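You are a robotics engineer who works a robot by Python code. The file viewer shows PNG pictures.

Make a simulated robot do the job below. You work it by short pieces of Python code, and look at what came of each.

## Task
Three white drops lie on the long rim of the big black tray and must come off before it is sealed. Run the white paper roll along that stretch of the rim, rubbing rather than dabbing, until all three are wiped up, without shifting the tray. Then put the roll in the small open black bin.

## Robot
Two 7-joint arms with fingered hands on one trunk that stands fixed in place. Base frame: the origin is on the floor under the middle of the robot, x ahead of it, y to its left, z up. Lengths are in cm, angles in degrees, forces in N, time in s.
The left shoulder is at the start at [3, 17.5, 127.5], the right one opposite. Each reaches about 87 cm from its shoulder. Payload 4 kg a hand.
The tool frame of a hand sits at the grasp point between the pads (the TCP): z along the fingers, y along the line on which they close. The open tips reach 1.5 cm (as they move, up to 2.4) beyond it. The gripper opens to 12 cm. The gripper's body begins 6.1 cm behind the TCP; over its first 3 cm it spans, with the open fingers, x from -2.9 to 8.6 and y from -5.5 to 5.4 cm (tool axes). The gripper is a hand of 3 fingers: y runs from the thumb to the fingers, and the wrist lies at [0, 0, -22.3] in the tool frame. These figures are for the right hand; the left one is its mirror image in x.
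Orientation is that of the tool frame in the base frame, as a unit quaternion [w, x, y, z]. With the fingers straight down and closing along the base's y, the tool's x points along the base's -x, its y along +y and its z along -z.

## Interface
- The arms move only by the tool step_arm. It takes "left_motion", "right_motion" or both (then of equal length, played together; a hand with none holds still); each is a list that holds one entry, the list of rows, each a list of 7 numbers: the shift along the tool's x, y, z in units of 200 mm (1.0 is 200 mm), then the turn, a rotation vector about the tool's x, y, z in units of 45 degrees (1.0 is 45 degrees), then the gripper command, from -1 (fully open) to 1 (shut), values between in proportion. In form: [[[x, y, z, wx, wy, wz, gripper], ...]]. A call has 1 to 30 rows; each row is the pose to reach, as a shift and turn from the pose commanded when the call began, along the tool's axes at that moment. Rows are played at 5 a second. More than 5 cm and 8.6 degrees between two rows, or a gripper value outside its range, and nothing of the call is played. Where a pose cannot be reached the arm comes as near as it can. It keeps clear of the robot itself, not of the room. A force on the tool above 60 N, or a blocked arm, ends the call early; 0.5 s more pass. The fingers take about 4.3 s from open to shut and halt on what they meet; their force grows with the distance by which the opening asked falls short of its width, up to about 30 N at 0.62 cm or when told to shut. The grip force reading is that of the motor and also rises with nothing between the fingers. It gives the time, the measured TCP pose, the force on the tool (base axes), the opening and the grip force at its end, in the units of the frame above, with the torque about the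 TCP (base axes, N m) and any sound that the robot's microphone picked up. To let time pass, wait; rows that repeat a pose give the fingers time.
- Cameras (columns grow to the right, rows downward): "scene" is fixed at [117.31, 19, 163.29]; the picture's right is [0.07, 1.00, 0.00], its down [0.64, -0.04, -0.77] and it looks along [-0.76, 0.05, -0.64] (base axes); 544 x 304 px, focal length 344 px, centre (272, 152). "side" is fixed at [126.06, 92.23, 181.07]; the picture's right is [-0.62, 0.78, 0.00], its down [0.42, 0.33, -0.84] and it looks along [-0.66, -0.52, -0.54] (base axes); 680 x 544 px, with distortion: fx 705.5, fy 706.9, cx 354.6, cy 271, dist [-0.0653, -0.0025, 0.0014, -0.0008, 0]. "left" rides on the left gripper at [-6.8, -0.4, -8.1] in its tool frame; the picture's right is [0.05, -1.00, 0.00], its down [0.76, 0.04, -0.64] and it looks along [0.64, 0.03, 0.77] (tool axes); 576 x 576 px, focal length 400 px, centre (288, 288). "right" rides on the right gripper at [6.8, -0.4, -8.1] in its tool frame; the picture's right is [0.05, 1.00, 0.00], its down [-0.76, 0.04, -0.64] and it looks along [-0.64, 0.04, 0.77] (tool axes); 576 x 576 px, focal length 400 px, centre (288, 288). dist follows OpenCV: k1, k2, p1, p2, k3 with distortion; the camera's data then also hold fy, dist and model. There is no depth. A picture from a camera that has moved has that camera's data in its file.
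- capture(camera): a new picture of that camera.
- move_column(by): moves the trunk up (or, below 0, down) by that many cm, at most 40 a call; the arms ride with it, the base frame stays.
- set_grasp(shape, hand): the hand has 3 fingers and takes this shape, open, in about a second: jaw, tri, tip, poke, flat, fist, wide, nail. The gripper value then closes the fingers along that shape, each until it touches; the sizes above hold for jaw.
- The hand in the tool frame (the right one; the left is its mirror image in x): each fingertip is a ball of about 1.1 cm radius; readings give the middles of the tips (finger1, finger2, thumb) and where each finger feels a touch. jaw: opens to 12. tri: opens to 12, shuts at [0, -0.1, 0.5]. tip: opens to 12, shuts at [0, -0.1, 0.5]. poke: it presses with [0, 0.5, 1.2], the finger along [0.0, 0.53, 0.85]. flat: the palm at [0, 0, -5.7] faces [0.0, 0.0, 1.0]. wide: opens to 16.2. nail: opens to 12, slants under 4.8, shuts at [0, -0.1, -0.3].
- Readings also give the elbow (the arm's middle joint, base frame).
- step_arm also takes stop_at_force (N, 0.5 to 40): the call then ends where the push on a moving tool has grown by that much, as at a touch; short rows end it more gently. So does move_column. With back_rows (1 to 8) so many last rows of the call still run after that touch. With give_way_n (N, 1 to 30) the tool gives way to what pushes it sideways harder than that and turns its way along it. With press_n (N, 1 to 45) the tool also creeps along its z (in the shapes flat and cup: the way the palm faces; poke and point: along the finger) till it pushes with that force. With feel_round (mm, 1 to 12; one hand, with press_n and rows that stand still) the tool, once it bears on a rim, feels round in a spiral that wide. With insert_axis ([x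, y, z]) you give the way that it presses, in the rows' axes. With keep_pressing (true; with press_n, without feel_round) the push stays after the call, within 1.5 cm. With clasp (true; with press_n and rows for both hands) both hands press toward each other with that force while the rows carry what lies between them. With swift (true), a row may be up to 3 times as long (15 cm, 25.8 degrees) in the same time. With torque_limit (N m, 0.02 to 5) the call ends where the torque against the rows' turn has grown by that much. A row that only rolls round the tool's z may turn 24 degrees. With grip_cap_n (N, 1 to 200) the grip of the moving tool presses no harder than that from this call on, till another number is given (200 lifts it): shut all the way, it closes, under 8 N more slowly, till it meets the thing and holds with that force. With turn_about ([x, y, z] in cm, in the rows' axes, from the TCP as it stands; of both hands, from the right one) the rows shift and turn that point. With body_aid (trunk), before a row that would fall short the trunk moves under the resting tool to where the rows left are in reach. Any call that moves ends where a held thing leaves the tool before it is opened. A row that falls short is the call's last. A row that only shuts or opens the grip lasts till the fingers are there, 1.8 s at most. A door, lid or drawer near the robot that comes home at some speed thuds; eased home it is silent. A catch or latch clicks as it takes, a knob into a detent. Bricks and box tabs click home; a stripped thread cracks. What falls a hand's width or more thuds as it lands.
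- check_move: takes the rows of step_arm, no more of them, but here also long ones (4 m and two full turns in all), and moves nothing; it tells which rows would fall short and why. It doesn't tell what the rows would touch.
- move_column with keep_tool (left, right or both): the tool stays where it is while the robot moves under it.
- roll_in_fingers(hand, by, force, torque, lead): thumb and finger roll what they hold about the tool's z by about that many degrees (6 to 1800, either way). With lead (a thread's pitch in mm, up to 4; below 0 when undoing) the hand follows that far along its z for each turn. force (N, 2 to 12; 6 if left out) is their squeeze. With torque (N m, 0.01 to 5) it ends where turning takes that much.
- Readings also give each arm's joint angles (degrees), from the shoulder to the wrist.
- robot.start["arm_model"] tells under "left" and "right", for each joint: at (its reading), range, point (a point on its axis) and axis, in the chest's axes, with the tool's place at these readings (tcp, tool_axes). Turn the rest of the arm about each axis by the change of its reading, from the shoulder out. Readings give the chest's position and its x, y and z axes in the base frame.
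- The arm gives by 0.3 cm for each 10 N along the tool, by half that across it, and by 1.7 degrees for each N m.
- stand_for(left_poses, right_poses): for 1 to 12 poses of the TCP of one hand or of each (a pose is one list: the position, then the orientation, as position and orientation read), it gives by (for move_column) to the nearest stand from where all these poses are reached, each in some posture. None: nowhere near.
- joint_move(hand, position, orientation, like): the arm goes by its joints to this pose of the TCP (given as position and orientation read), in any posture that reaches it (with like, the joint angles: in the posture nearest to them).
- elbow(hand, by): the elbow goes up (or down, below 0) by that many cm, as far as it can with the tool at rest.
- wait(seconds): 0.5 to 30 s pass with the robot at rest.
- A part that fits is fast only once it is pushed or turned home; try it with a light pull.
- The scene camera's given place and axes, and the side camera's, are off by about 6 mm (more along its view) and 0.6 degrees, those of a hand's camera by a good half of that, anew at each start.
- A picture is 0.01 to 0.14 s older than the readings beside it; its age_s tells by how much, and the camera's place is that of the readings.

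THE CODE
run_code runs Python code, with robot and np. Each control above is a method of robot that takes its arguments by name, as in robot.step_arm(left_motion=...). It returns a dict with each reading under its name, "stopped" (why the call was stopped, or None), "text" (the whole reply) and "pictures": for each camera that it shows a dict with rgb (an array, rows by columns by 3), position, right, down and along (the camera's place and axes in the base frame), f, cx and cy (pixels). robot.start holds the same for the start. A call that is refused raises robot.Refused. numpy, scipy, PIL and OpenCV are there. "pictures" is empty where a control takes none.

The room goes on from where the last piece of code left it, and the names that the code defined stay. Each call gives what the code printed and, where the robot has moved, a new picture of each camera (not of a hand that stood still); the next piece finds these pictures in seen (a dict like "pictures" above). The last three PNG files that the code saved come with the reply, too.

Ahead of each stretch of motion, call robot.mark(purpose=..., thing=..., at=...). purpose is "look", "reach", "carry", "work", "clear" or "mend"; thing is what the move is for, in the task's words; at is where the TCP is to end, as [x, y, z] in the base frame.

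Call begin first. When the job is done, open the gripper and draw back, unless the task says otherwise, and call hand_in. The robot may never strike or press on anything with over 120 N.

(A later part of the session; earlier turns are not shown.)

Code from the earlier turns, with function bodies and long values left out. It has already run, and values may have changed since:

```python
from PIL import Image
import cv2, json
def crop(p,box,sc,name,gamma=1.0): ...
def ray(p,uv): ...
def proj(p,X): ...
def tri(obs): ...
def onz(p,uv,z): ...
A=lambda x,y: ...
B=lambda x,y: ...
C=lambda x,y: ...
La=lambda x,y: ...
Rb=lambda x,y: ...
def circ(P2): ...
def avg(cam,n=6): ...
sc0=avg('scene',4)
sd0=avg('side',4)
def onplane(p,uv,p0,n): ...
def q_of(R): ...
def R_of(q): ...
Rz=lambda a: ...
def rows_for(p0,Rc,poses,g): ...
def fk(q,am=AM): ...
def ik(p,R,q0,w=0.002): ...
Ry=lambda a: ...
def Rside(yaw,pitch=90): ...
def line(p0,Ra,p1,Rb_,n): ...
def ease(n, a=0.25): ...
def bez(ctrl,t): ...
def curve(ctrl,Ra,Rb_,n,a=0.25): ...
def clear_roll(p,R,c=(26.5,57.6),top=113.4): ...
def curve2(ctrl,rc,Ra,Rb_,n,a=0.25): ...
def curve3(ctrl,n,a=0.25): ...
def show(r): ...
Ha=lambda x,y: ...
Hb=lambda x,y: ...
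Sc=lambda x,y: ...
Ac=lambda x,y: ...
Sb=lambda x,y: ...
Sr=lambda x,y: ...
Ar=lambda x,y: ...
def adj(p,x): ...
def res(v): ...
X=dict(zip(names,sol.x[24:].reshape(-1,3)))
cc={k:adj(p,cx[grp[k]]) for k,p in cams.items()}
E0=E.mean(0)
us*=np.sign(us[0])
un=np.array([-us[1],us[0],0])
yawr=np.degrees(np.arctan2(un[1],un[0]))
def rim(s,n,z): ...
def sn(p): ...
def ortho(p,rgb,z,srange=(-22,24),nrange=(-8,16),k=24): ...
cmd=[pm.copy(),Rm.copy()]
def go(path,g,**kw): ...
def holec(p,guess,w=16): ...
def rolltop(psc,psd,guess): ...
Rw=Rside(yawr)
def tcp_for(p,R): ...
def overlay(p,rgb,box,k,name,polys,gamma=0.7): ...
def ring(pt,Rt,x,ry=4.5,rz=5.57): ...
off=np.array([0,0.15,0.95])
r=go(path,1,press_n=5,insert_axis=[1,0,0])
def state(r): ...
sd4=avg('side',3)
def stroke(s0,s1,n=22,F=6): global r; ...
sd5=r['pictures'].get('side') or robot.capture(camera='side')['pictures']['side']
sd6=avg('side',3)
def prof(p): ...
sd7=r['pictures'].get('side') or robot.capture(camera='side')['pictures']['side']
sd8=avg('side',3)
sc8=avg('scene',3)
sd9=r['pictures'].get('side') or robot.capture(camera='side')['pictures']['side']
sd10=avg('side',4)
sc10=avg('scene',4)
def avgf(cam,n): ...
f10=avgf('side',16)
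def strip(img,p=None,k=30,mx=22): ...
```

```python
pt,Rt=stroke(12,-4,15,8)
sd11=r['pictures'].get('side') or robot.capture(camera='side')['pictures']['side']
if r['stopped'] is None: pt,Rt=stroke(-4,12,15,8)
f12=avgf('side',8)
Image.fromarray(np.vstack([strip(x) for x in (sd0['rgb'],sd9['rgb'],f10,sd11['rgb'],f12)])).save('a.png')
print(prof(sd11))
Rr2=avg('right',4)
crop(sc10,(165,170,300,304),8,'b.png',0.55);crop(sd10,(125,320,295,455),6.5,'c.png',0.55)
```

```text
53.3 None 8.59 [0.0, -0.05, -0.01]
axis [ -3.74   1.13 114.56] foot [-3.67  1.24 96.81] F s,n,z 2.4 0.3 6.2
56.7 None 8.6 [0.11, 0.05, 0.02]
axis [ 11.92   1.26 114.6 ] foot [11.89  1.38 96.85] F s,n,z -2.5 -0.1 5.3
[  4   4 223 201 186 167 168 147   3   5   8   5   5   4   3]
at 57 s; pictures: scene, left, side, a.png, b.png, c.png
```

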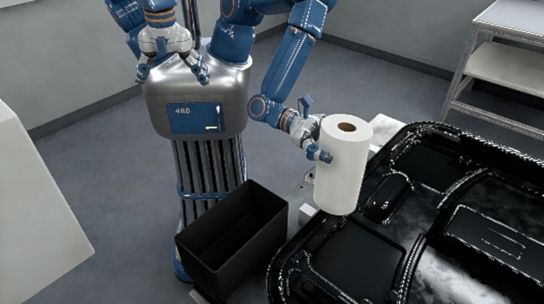

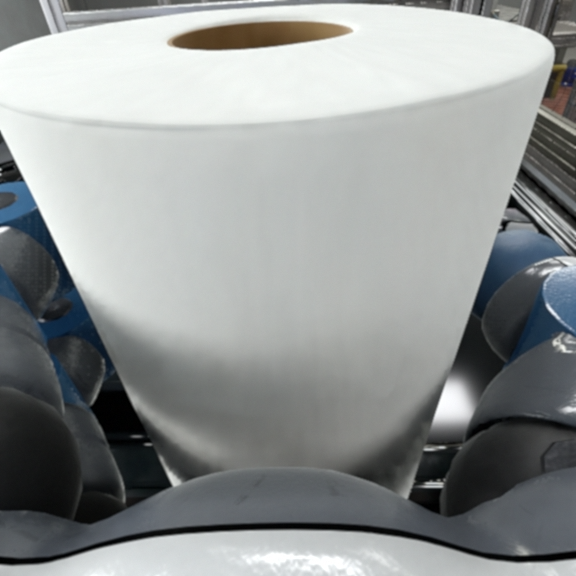

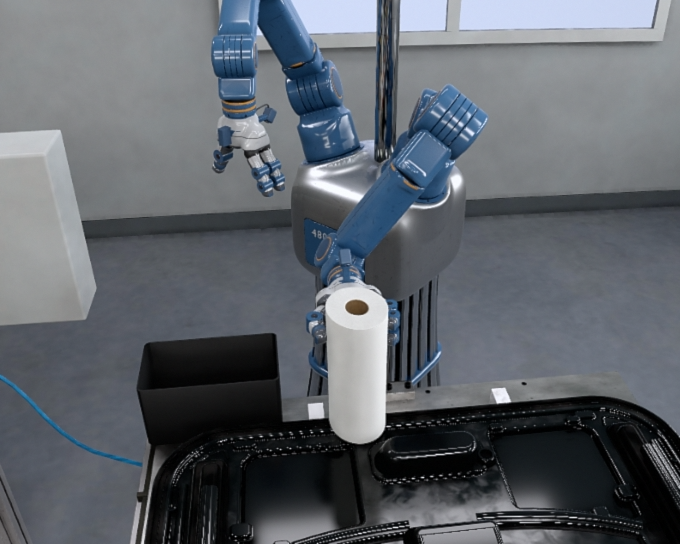

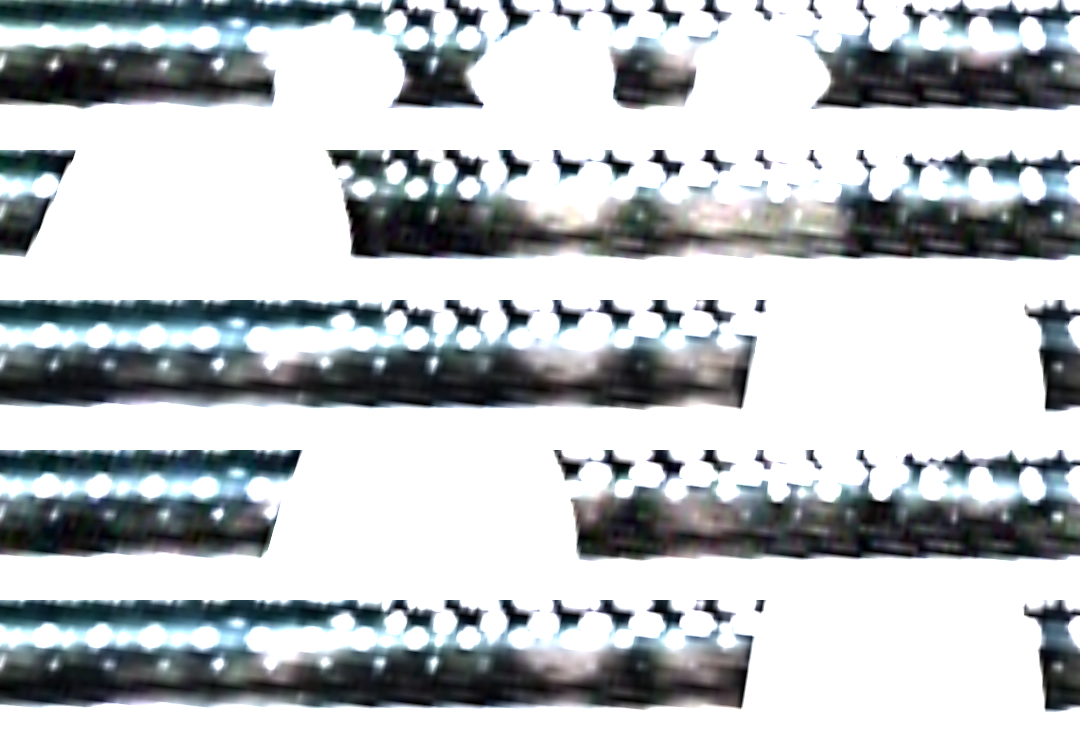

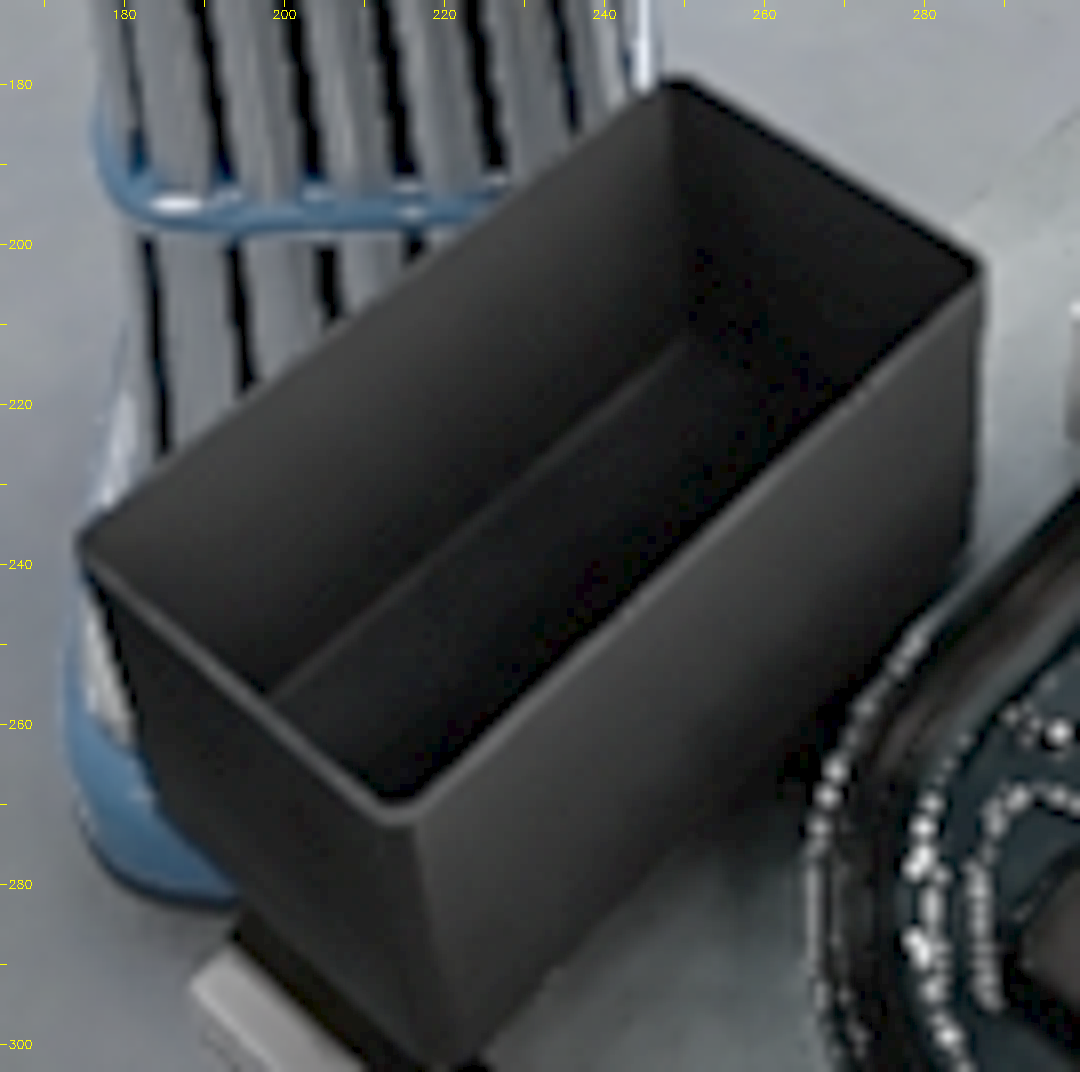

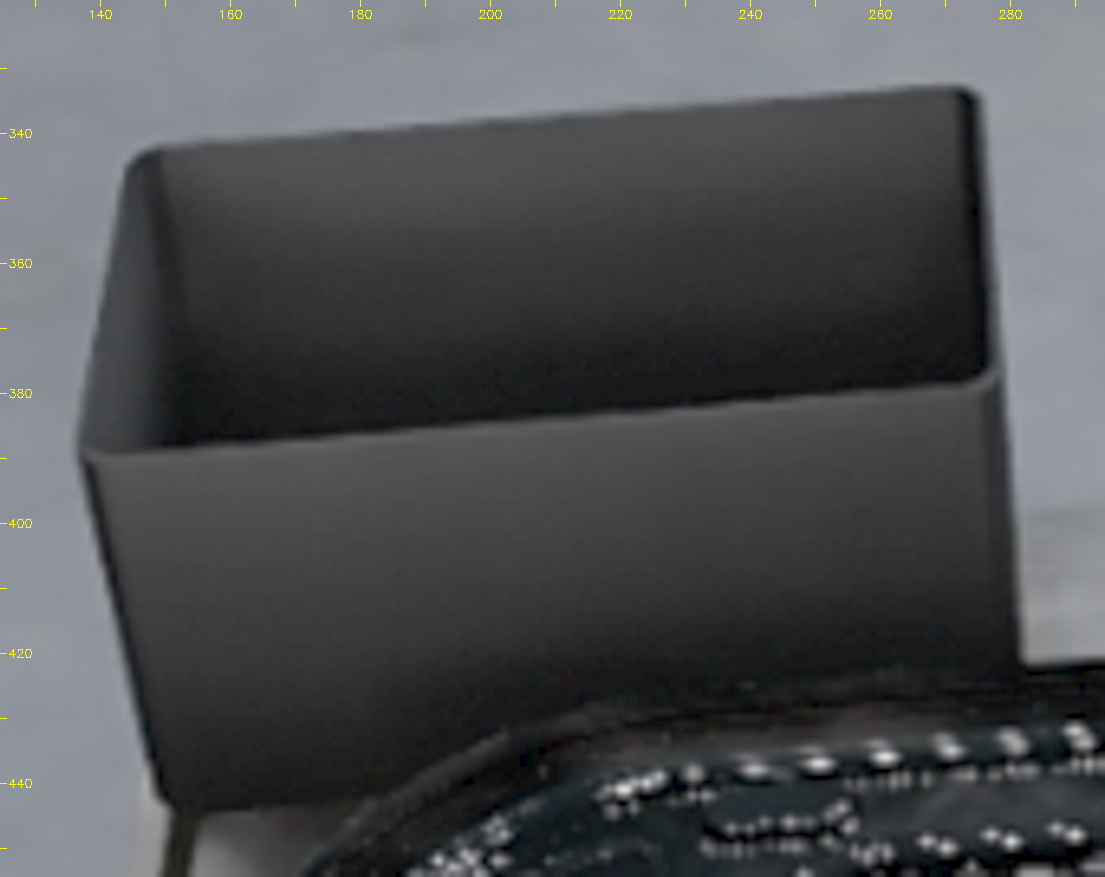

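```python
bc=np.mean([X[k] for k in ('binA','binB','binC','binD')],0);print(bc,sn(bc))
yb=-25;Rb_=Rside(yb)
cmd[:]=[tcp_for(rim(12,1.2,114.55),Rw),Rw]
p0=cmd[0];h=tcp_for([bc[0],bc[1],122.6],Rb_)
path=curve3([[*p0,yawr,90],[*(p0+[0,0,7]),yawr,90],[*(p0+[0,0,13]),38,90],[*(h+[0,0,5]),yb+3,90],[*(h+[0,0,4]),yb,90],[*h,yb,90]],24,0.2)
q=np.array(r['left_joint angles'])
for p,R in path[1::2]:
    q,e=ik(p,R,q);print(sn(p+R@off)-[0,0,17.75],p-22.3*R[:,2],q.round(0))
ck=robot.check_move(left_motion=[rows_for(cmd[0],cmd[1],path+[(h-[0,0,15],Rb_)],1)]);print(ck['text'])
if 'every row' in ck['text']:
    robot.mark(purpose='carry',thing='white paper roll into the small open black bin',at=[round(h[0],1),round(h[1],1),108.2])
    r=go(path,1);show(r);pt,Rt=state(r)
```

```text
[ 68.13  14.17 102.83] [ 36.21  -9.79 102.83]
[12.    1.2  97.55] [ 42.41  22.41 115.3 ] [ 29.  52.  20. 113.  21. -95.  55.]
[12.15  1.14 99.73] [ 42.25  22.48 117.48] [ 29.  49.  21. 114.  22. -94.  54.]
[ 13.21   0.7  102.75] [ 41.62  22.57 120.5 ] [ 28.  44.  22. 117.  21. -90.  52.]
[ 15.75  -0.39 105.25] [ 40.74  22.55 123.  ] [ 28.  40.  23. 120.  17. -84.  52.]
[ 19.6   -2.08 107.06] [ 40.21  22.63 124.81] [ 29.  36.  24. 121.   9. -75.  53.]
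[ 24.2   -4.15 108.17] [ 40.62  22.92 125.92] [ 29.  35.  25. 121.  -1. -66.  56.]
[ 28.78  -6.25 108.6 ] [ 42.14  23.3  126.35] [ 30.  36.  27. 117. -13. -57.  61.]
[ 32.57  -8.04 108.4 ] [ 44.21  23.56 126.15] [ 31.  39.  29. 112. -25. -49.  67.]
[ 35.04  -9.22 107.64] [ 45.99  23.7  125.39] [ 32.  43.  30. 108. -35. -44.  72.]
[ 36.07  -9.72 106.37] [ 46.86  23.8  124.12] [ 32.  46.  31. 106. -41. -43.  75.]
[ 36.2   -9.79 105.27] [ 46.99  23.85 123.02] [ 32.  47.  30. 105. -42. -44.  75.]
[ 36.21  -9.79 104.85] [ 47.    23.86 122.6 ] [ 33.  48.  30. 105. -42. -44.  75.]
every row is in reach
left fingertips at the last pose, as now bent (base frame): [[70.0, 19.2, 108.8], [70.0, 19.2, 105.8], [65.2, 9.5, 107.3]]
t: 62.6
left_position: [67.08, 14.46, 122.33]
left_orientation: [0.691, 0.153, 0.69, -0.151]
left_ft_force: [0.3, -0.7, -2.3]
left_ft_torque: [-0.03, 0.01, 0.03]
left_finger_gap: 8.63
left_grasp_force: 25.3
left_shape: wide
left_fingertips: [[-1.44, 5.37, 0.52], [1.57, 5.44, 0.47], [0.03, -5.31, 0.33]]
left_touch: [[-1.5, 4.7, 0.57], [1.52, 4.73, 0.6], [-0.02, -4.55, 0.09]]
left_joint angles: [32.3, 47.7, 29.7, 105.2, -42.4, -44.7, 74.5]
left_elbow: [26.6, 36.27, 141.97]
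left joints allow a turn about the tool's z of: [310.0, -250.0] 
stopped: None
axis [ 36.09  -9.85 122.33] foot [ 36.09  -9.8  104.58] F s,n,z 0.7 -0.3 -2.3
at 63 s; pictures: scene, left, side
```

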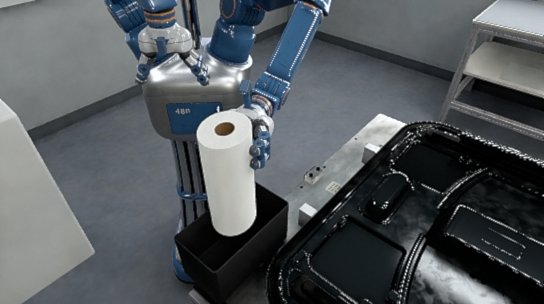

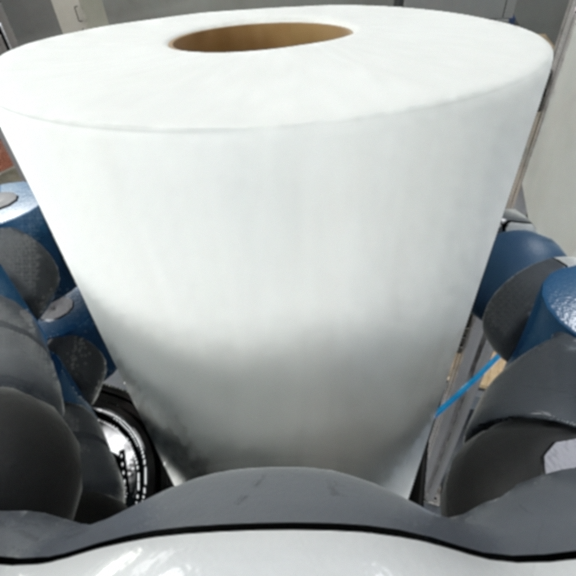

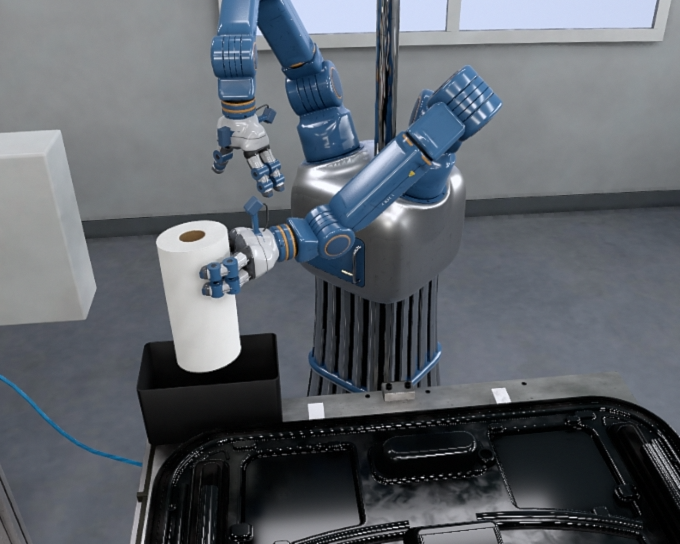

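```python
f13=avgf('side',8);g13=avgf('scene',8);R13=avg('right',3)
Image.fromarray(np.vstack([strip(sd0['rgb']),strip(f13),strip(sc0['rgb'],cc['sc'],mx=50),strip(g13,cc['sc'],mx=50)])).save('a.png')
binp=np.array([X[k] for k in ('binA','binB','binC','binD')])
pl=[(ring(pt,Rt,-5.15),(255,0,0)),(ring(pt,Rt,17.85),(255,0,0)),(binp,(0,255,0))]
overlay(cc['sc'],g13.astype(np.uint8),(165,100,300,290),5,'b1.png',pl)
overlay(cc['sd'],f13.astype(np.uint8),(125,210,295,400),5,'b2.png',pl)
overlay(cc['R'],R13['rgb'],(256,196,576,576),2.5,'c.png',pl)
Image.fromarray(np.hstack([np.array(Image.open('b1.png')),np.array(Image.open('b2.png'))])).save('b.png')
import os;os.remove('b1.png');os.remove('b2.png')
```

```text
at 63 s; pictures: a.png, c.png, b.png
```

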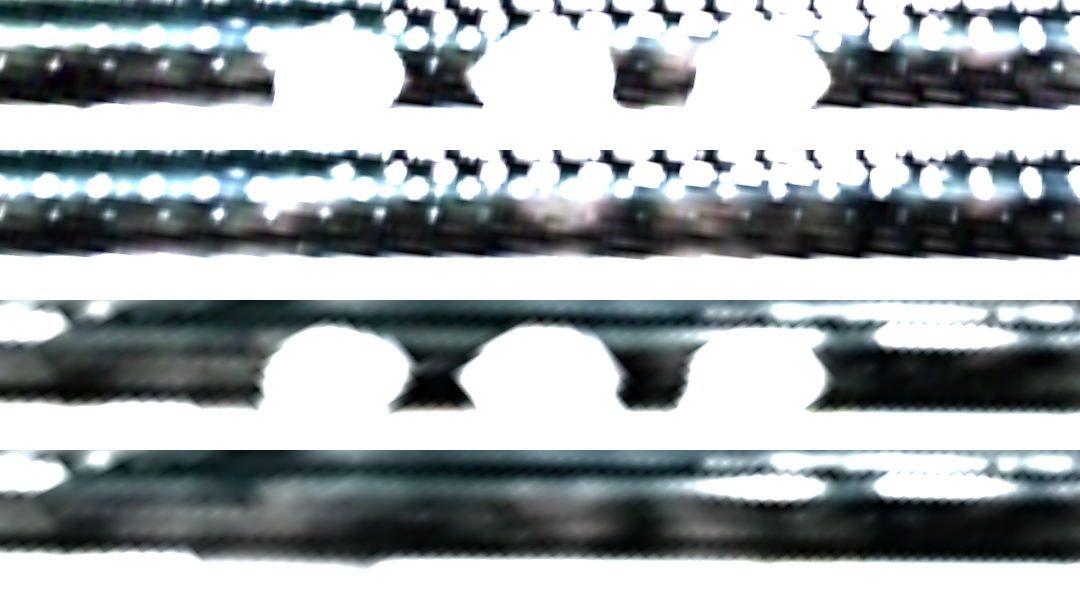

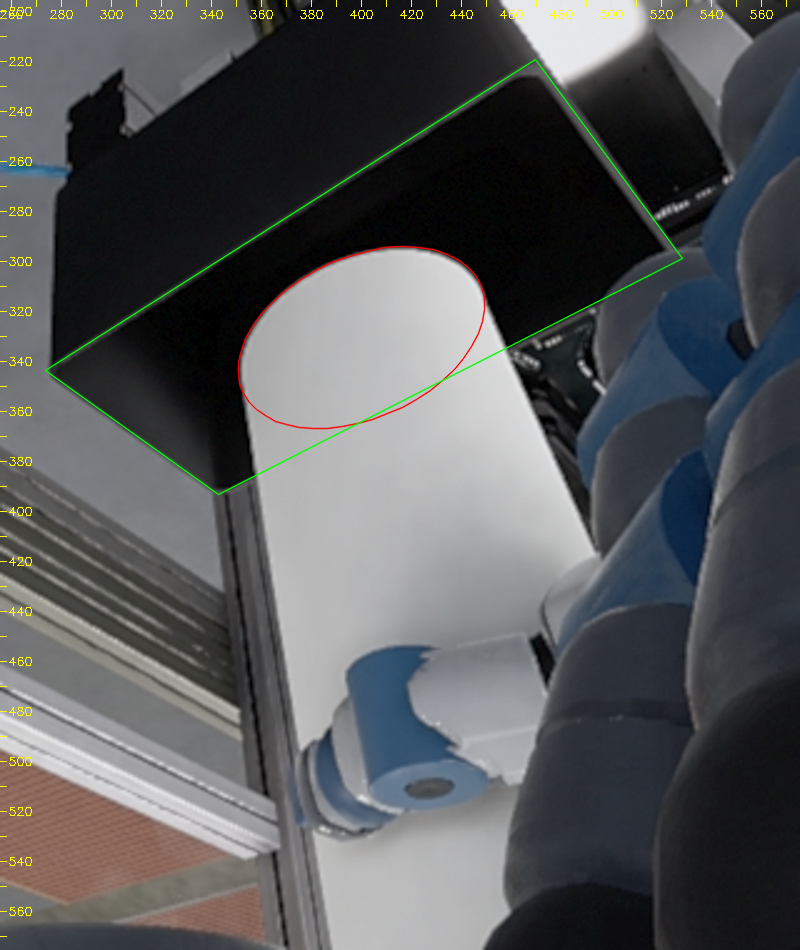

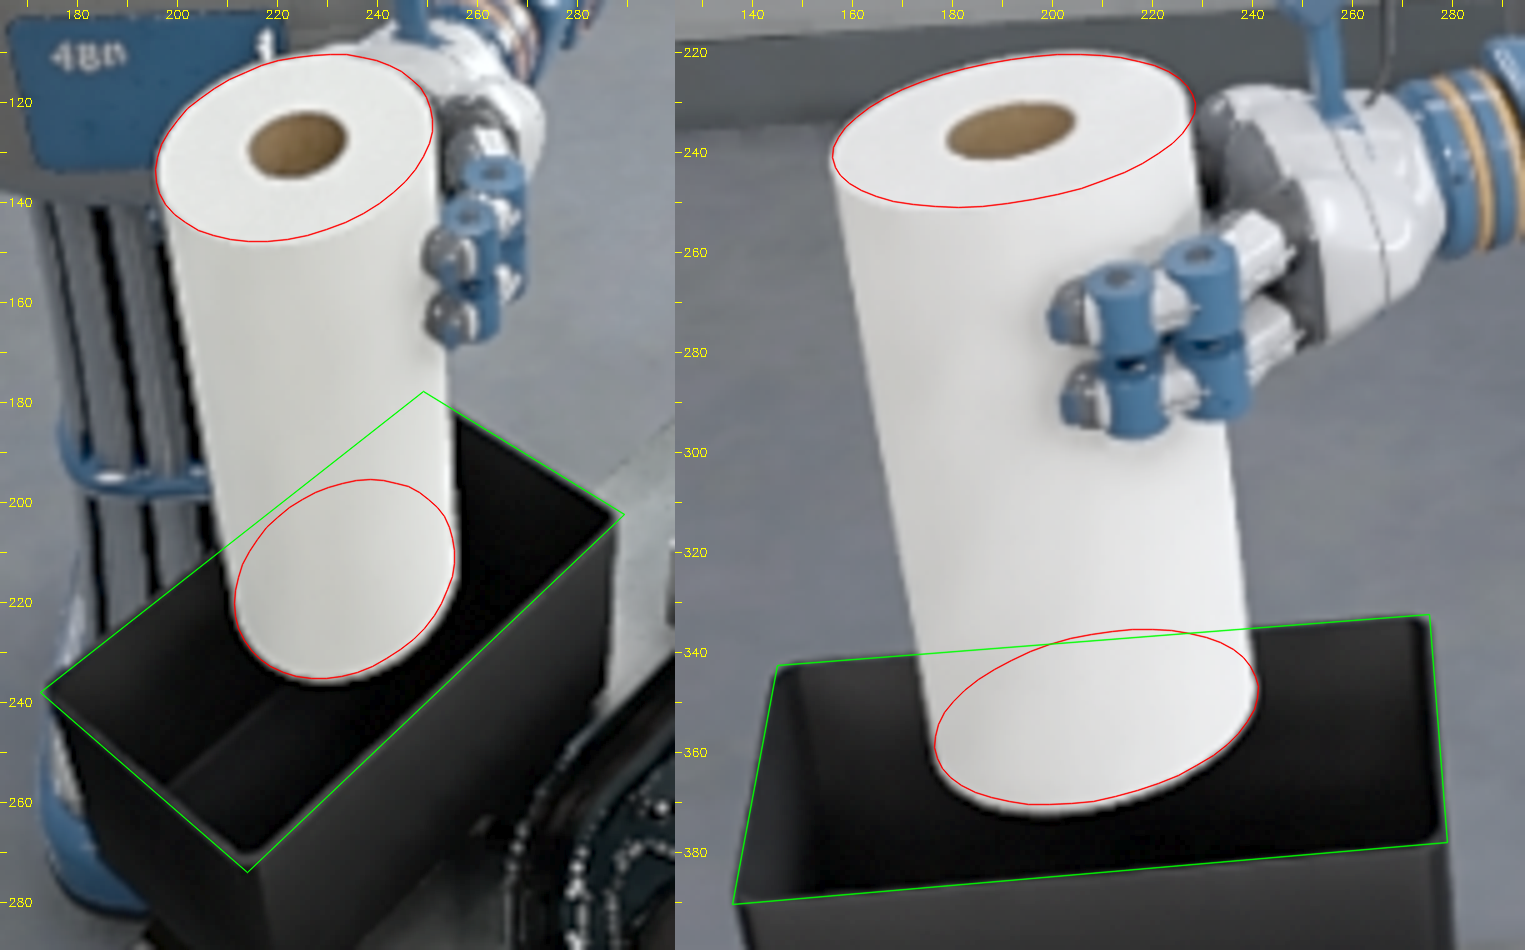

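```python
fl=[onplane(cc['sc'],(165+x/8,170+y/8),X['binA']+0.3*un,np.cross(X['binD']-X['binA'],[0,0,1])) for x,y in ((275,697),(680,347))]
print(fl)
zf=max(90.4,np.mean([f[2] for f in fl]))
a=cmd[0].copy();b=a.copy();b[2]=zf+17.9+1.6
robot.mark(purpose='carry',thing='white paper roll into the small open black bin',at=[round(h[0],1),round(h[1],1),round(zf+17.9,1)])
r=go([(a+(b-a)*t,Rb_) for t in ease(11,0.3)],1);state(r);print(r['stopped'])
if r['stopped'] is None and r['left_ft_force'][2]<1:
    r=go([(b-[0,0,0.25*i],Rb_) for i in range(1,11)],1,stop_at_force=2.0);show(r);pt,Rt=state(r)
```

```text
[array([68.96,  5.05, 90.74]), array([56.26, 17.31, 90.53])]
axis [ 36.18  -9.78 109.86] foot [36.22 -9.7  92.11] F s,n,z -1.0 0.9 -1.8
None
t: 67.3
left_position: [67.08, 14.38, 108.15]
left_orientation: [0.692, 0.153, 0.689, -0.151]
left_ft_force: [0.1, 0.4, -1.2]
left_ft_torque: [0.0, -0.01, 0.01]
left_finger_gap: 8.64
left_grasp_force: 24.9
left_shape: wide
left_fingertips: [[-1.44, 5.41, 0.49], [1.57, 5.44, 0.47], [0.03, -5.31, 0.33]]
left_touch: [[-1.51, 4.7, 0.59], [1.49, 4.75, 0.6], [0.0, -4.42, 0.09]]
left_joint angles: [34.2, 67.2, 24.5, 95.8, -51.5, -52.8, 71.4]
left_elbow: [30.24, 36.3, 131.11]
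left joints allow a turn about the tool's z of: [290.0, -250.0]
stopped in row 9 (left hand): the force on the tool changed by as much as was asked; the commanded pose now lies on the row's line, as far along as the tool got 
stopped: stopped in row 9 (left hand): the force on the tool changed by as much as was asked; the commanded pose now lies on the row's line, as far along as the tool got
axis [ 36.15  -9.91 108.15] foot [36.19 -9.83 90.4 ] F s,n,z -0.2 0.4 -1.2
at 67 s; pictures: scene, left, side
```

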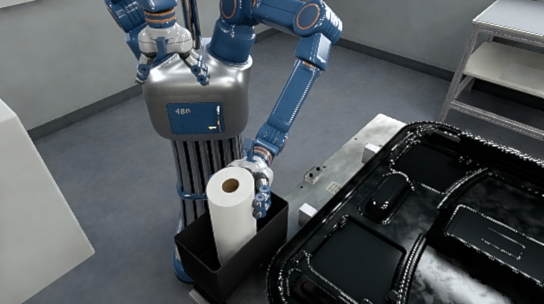

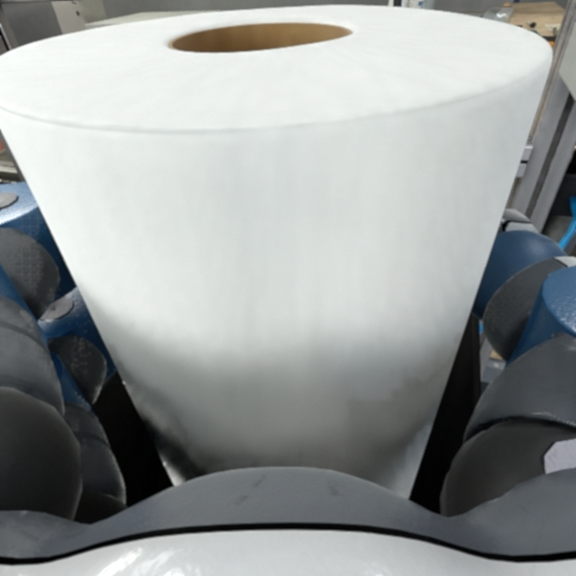

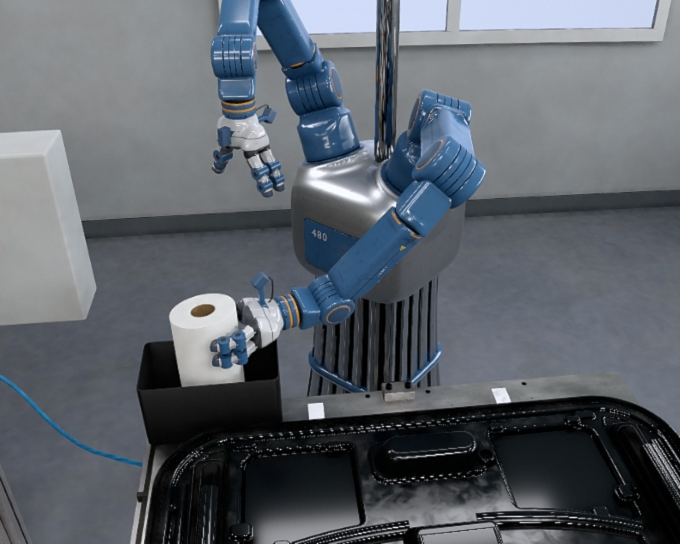

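```python
p0,Rc=cmd[0].copy(),cmd[1].copy()
end=np.array([54.5,24.5,118.])
path=curve([p0,p0-7*Rc[:,2]+[0,0,1],p0-12*Rc[:,2]+[0,1,5],end],Rc,Rc,11,0.3)
print([round(clear_roll(p,R,bc[:2],113.4),1) for p,R in path])
ck=robot.check_move(left_motion=[rows_for(p0,Rc,path,-1)]);print(ck['text'])
robot.mark(purpose='clear',thing='white paper roll in the small open black bin',at=end.tolist())
r=go([(p0,Rc)],-0.85);print(r['left_finger_gap'],r['stopped'],r.get('left_touch'))
if r['left_finger_gap']>12.5 and 'every row' in ck['text']:
    r=go(path,-1)
show(r)
sdE=avg('side',4);scE=avg('scene',4);RE=avg('right',2)
print(rolltop(scE,sdE,np.array([bc[0],bc[1],113.3])))
for nm,a,b,box in (('tray side',sd0,sdE,(170,440,660,540)),('tray scene',sc0,scE,(385,130,540,300)),('bin side',sd0,sdE,(125,330,165,455)),('bin scene',sc0,scE,(170,232,212,300))):
    f=lambda p:p['rgb'][box[1]:box[3],box[0]:box[2]].mean(2).astype(np.float32)
    W=np.eye(2,3,dtype=np.float32);print(nm,cv2.findTransformECC(f(a),f(b),W,cv2.MOTION_TRANSLATION)[1][:,2])
crop(sdE,(120,270,560,500),2.8,'a.png',0.6);crop(RE,(250,150,576,520),2.5,'b.png',0.55)
```

```text
[np.float64(1.4), np.float64(2.2), np.float64(3.6), np.float64(5.3), np.float64(6.7), np.float64(8.0), np.float64(9.3), np.float64(10.6), np.float64(11.6), np.float64(12.2), np.float64(12.5)]
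every row is in reach
left fingertips at the last pose, as now bent (base frame): [[57.4, 29.3, 119.5], [57.4, 29.3, 116.5], [52.7, 19.7, 118.0]]
14.95 None None
t: 71.6
left_position: [54.69, 24.6, 118.09]
left_orientation: [0.691, 0.153, 0.69, -0.151]
left_ft_force: [0.2, 0.4, 0.5]
left_ft_torque: [-0.03, -0.01, -0.03]
left_finger_gap: 16.15
left_grasp_force: 0.1
left_shape: wide
left_fingertips: [[-1.49, 9.09, -0.98], [1.44, 9.09, -0.92], [0.05, -9.12, -1.17]]
left_joint angles: [51.9, 39.6, 25.0, 123.5, -61.6, -58.5, 80.5]
left_elbow: [18.82, 42.32, 143.68]
left joints allow a turn about the tool's z of: [270.0, -270.0] 
stopped: None
((array([ 68.13,  14.3 , 113.35]), [0.04, 0.04]), array([231.17, 185.85]), array([203.19, 311.15]))
tray side [-0.01  0.02]
tray scene [-0.    0.01]
bin side [-0.08 -0.18]
bin scene [-0.24  0.  ]
at 72 s; pictures: scene, left, side, a.png, b.png
```

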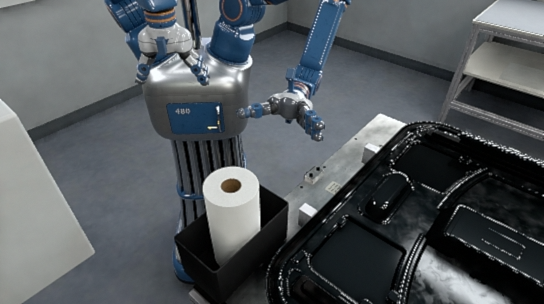

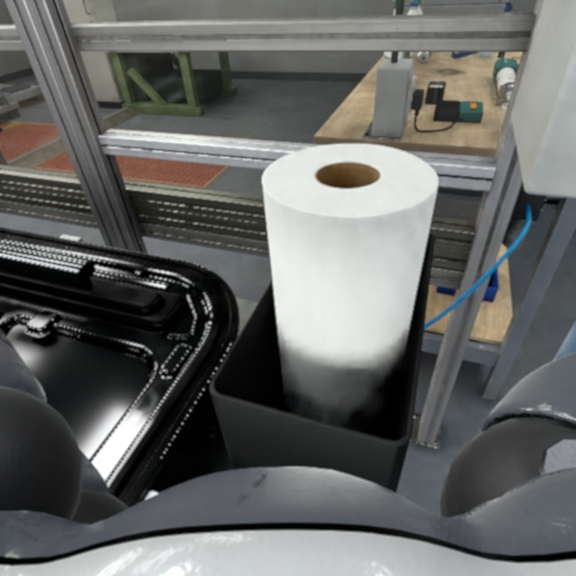

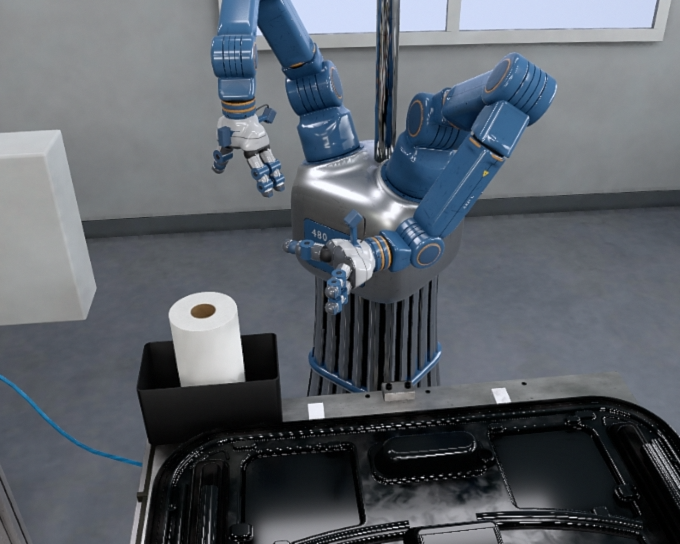

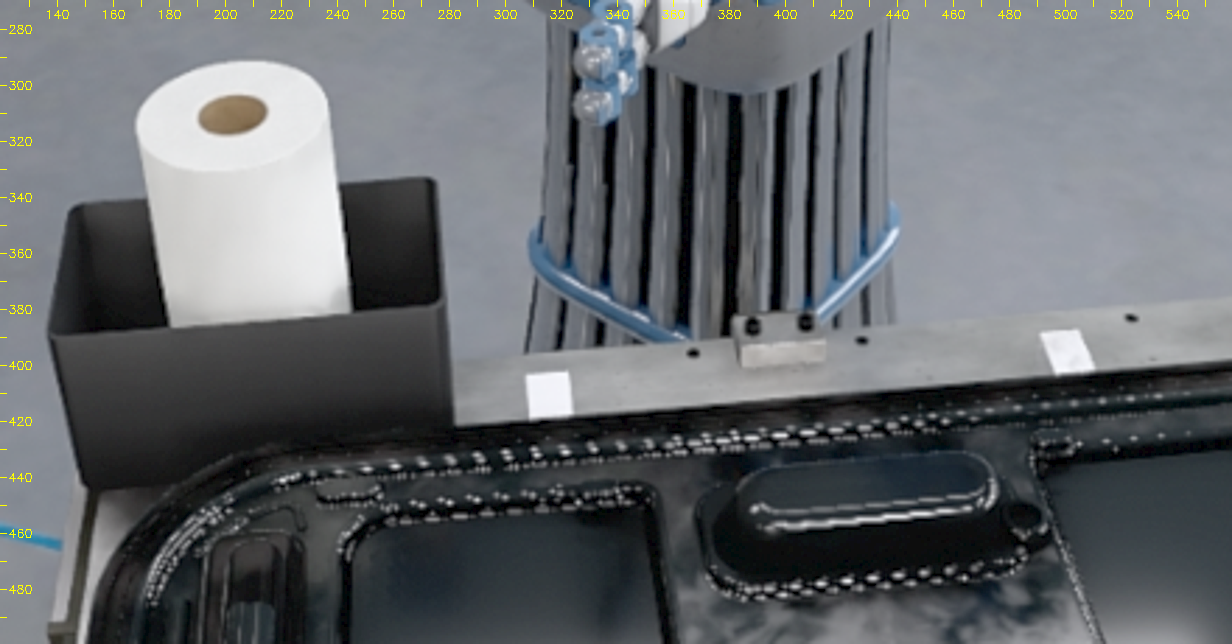

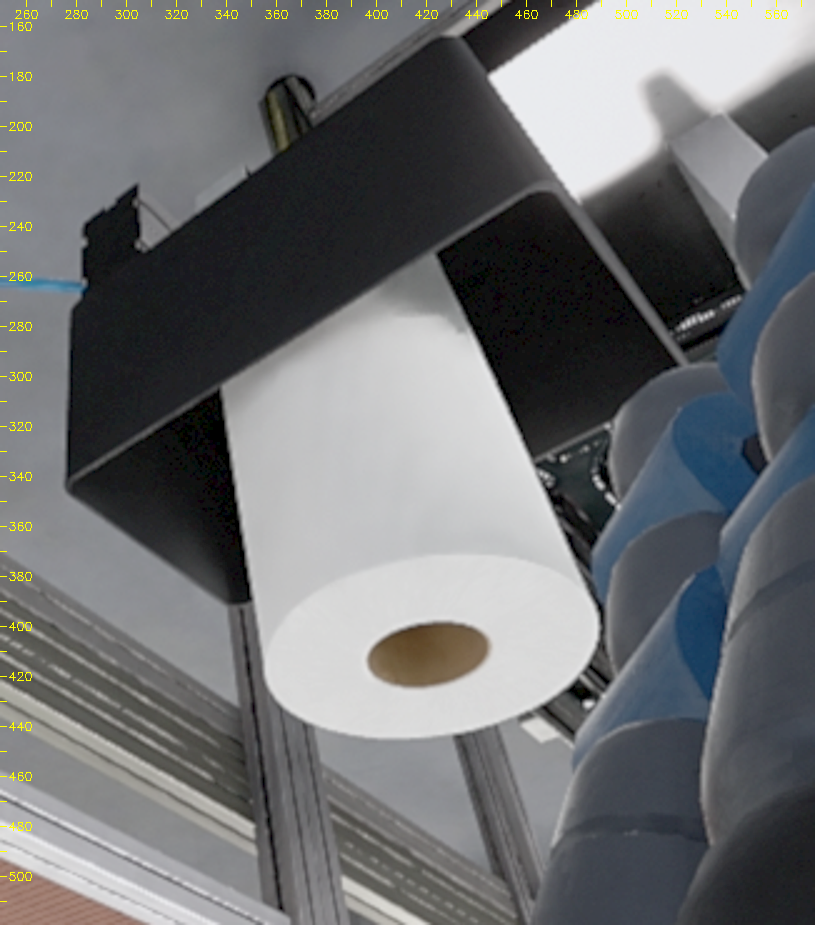

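Request:
hand_in()

```text
Handed in.
```

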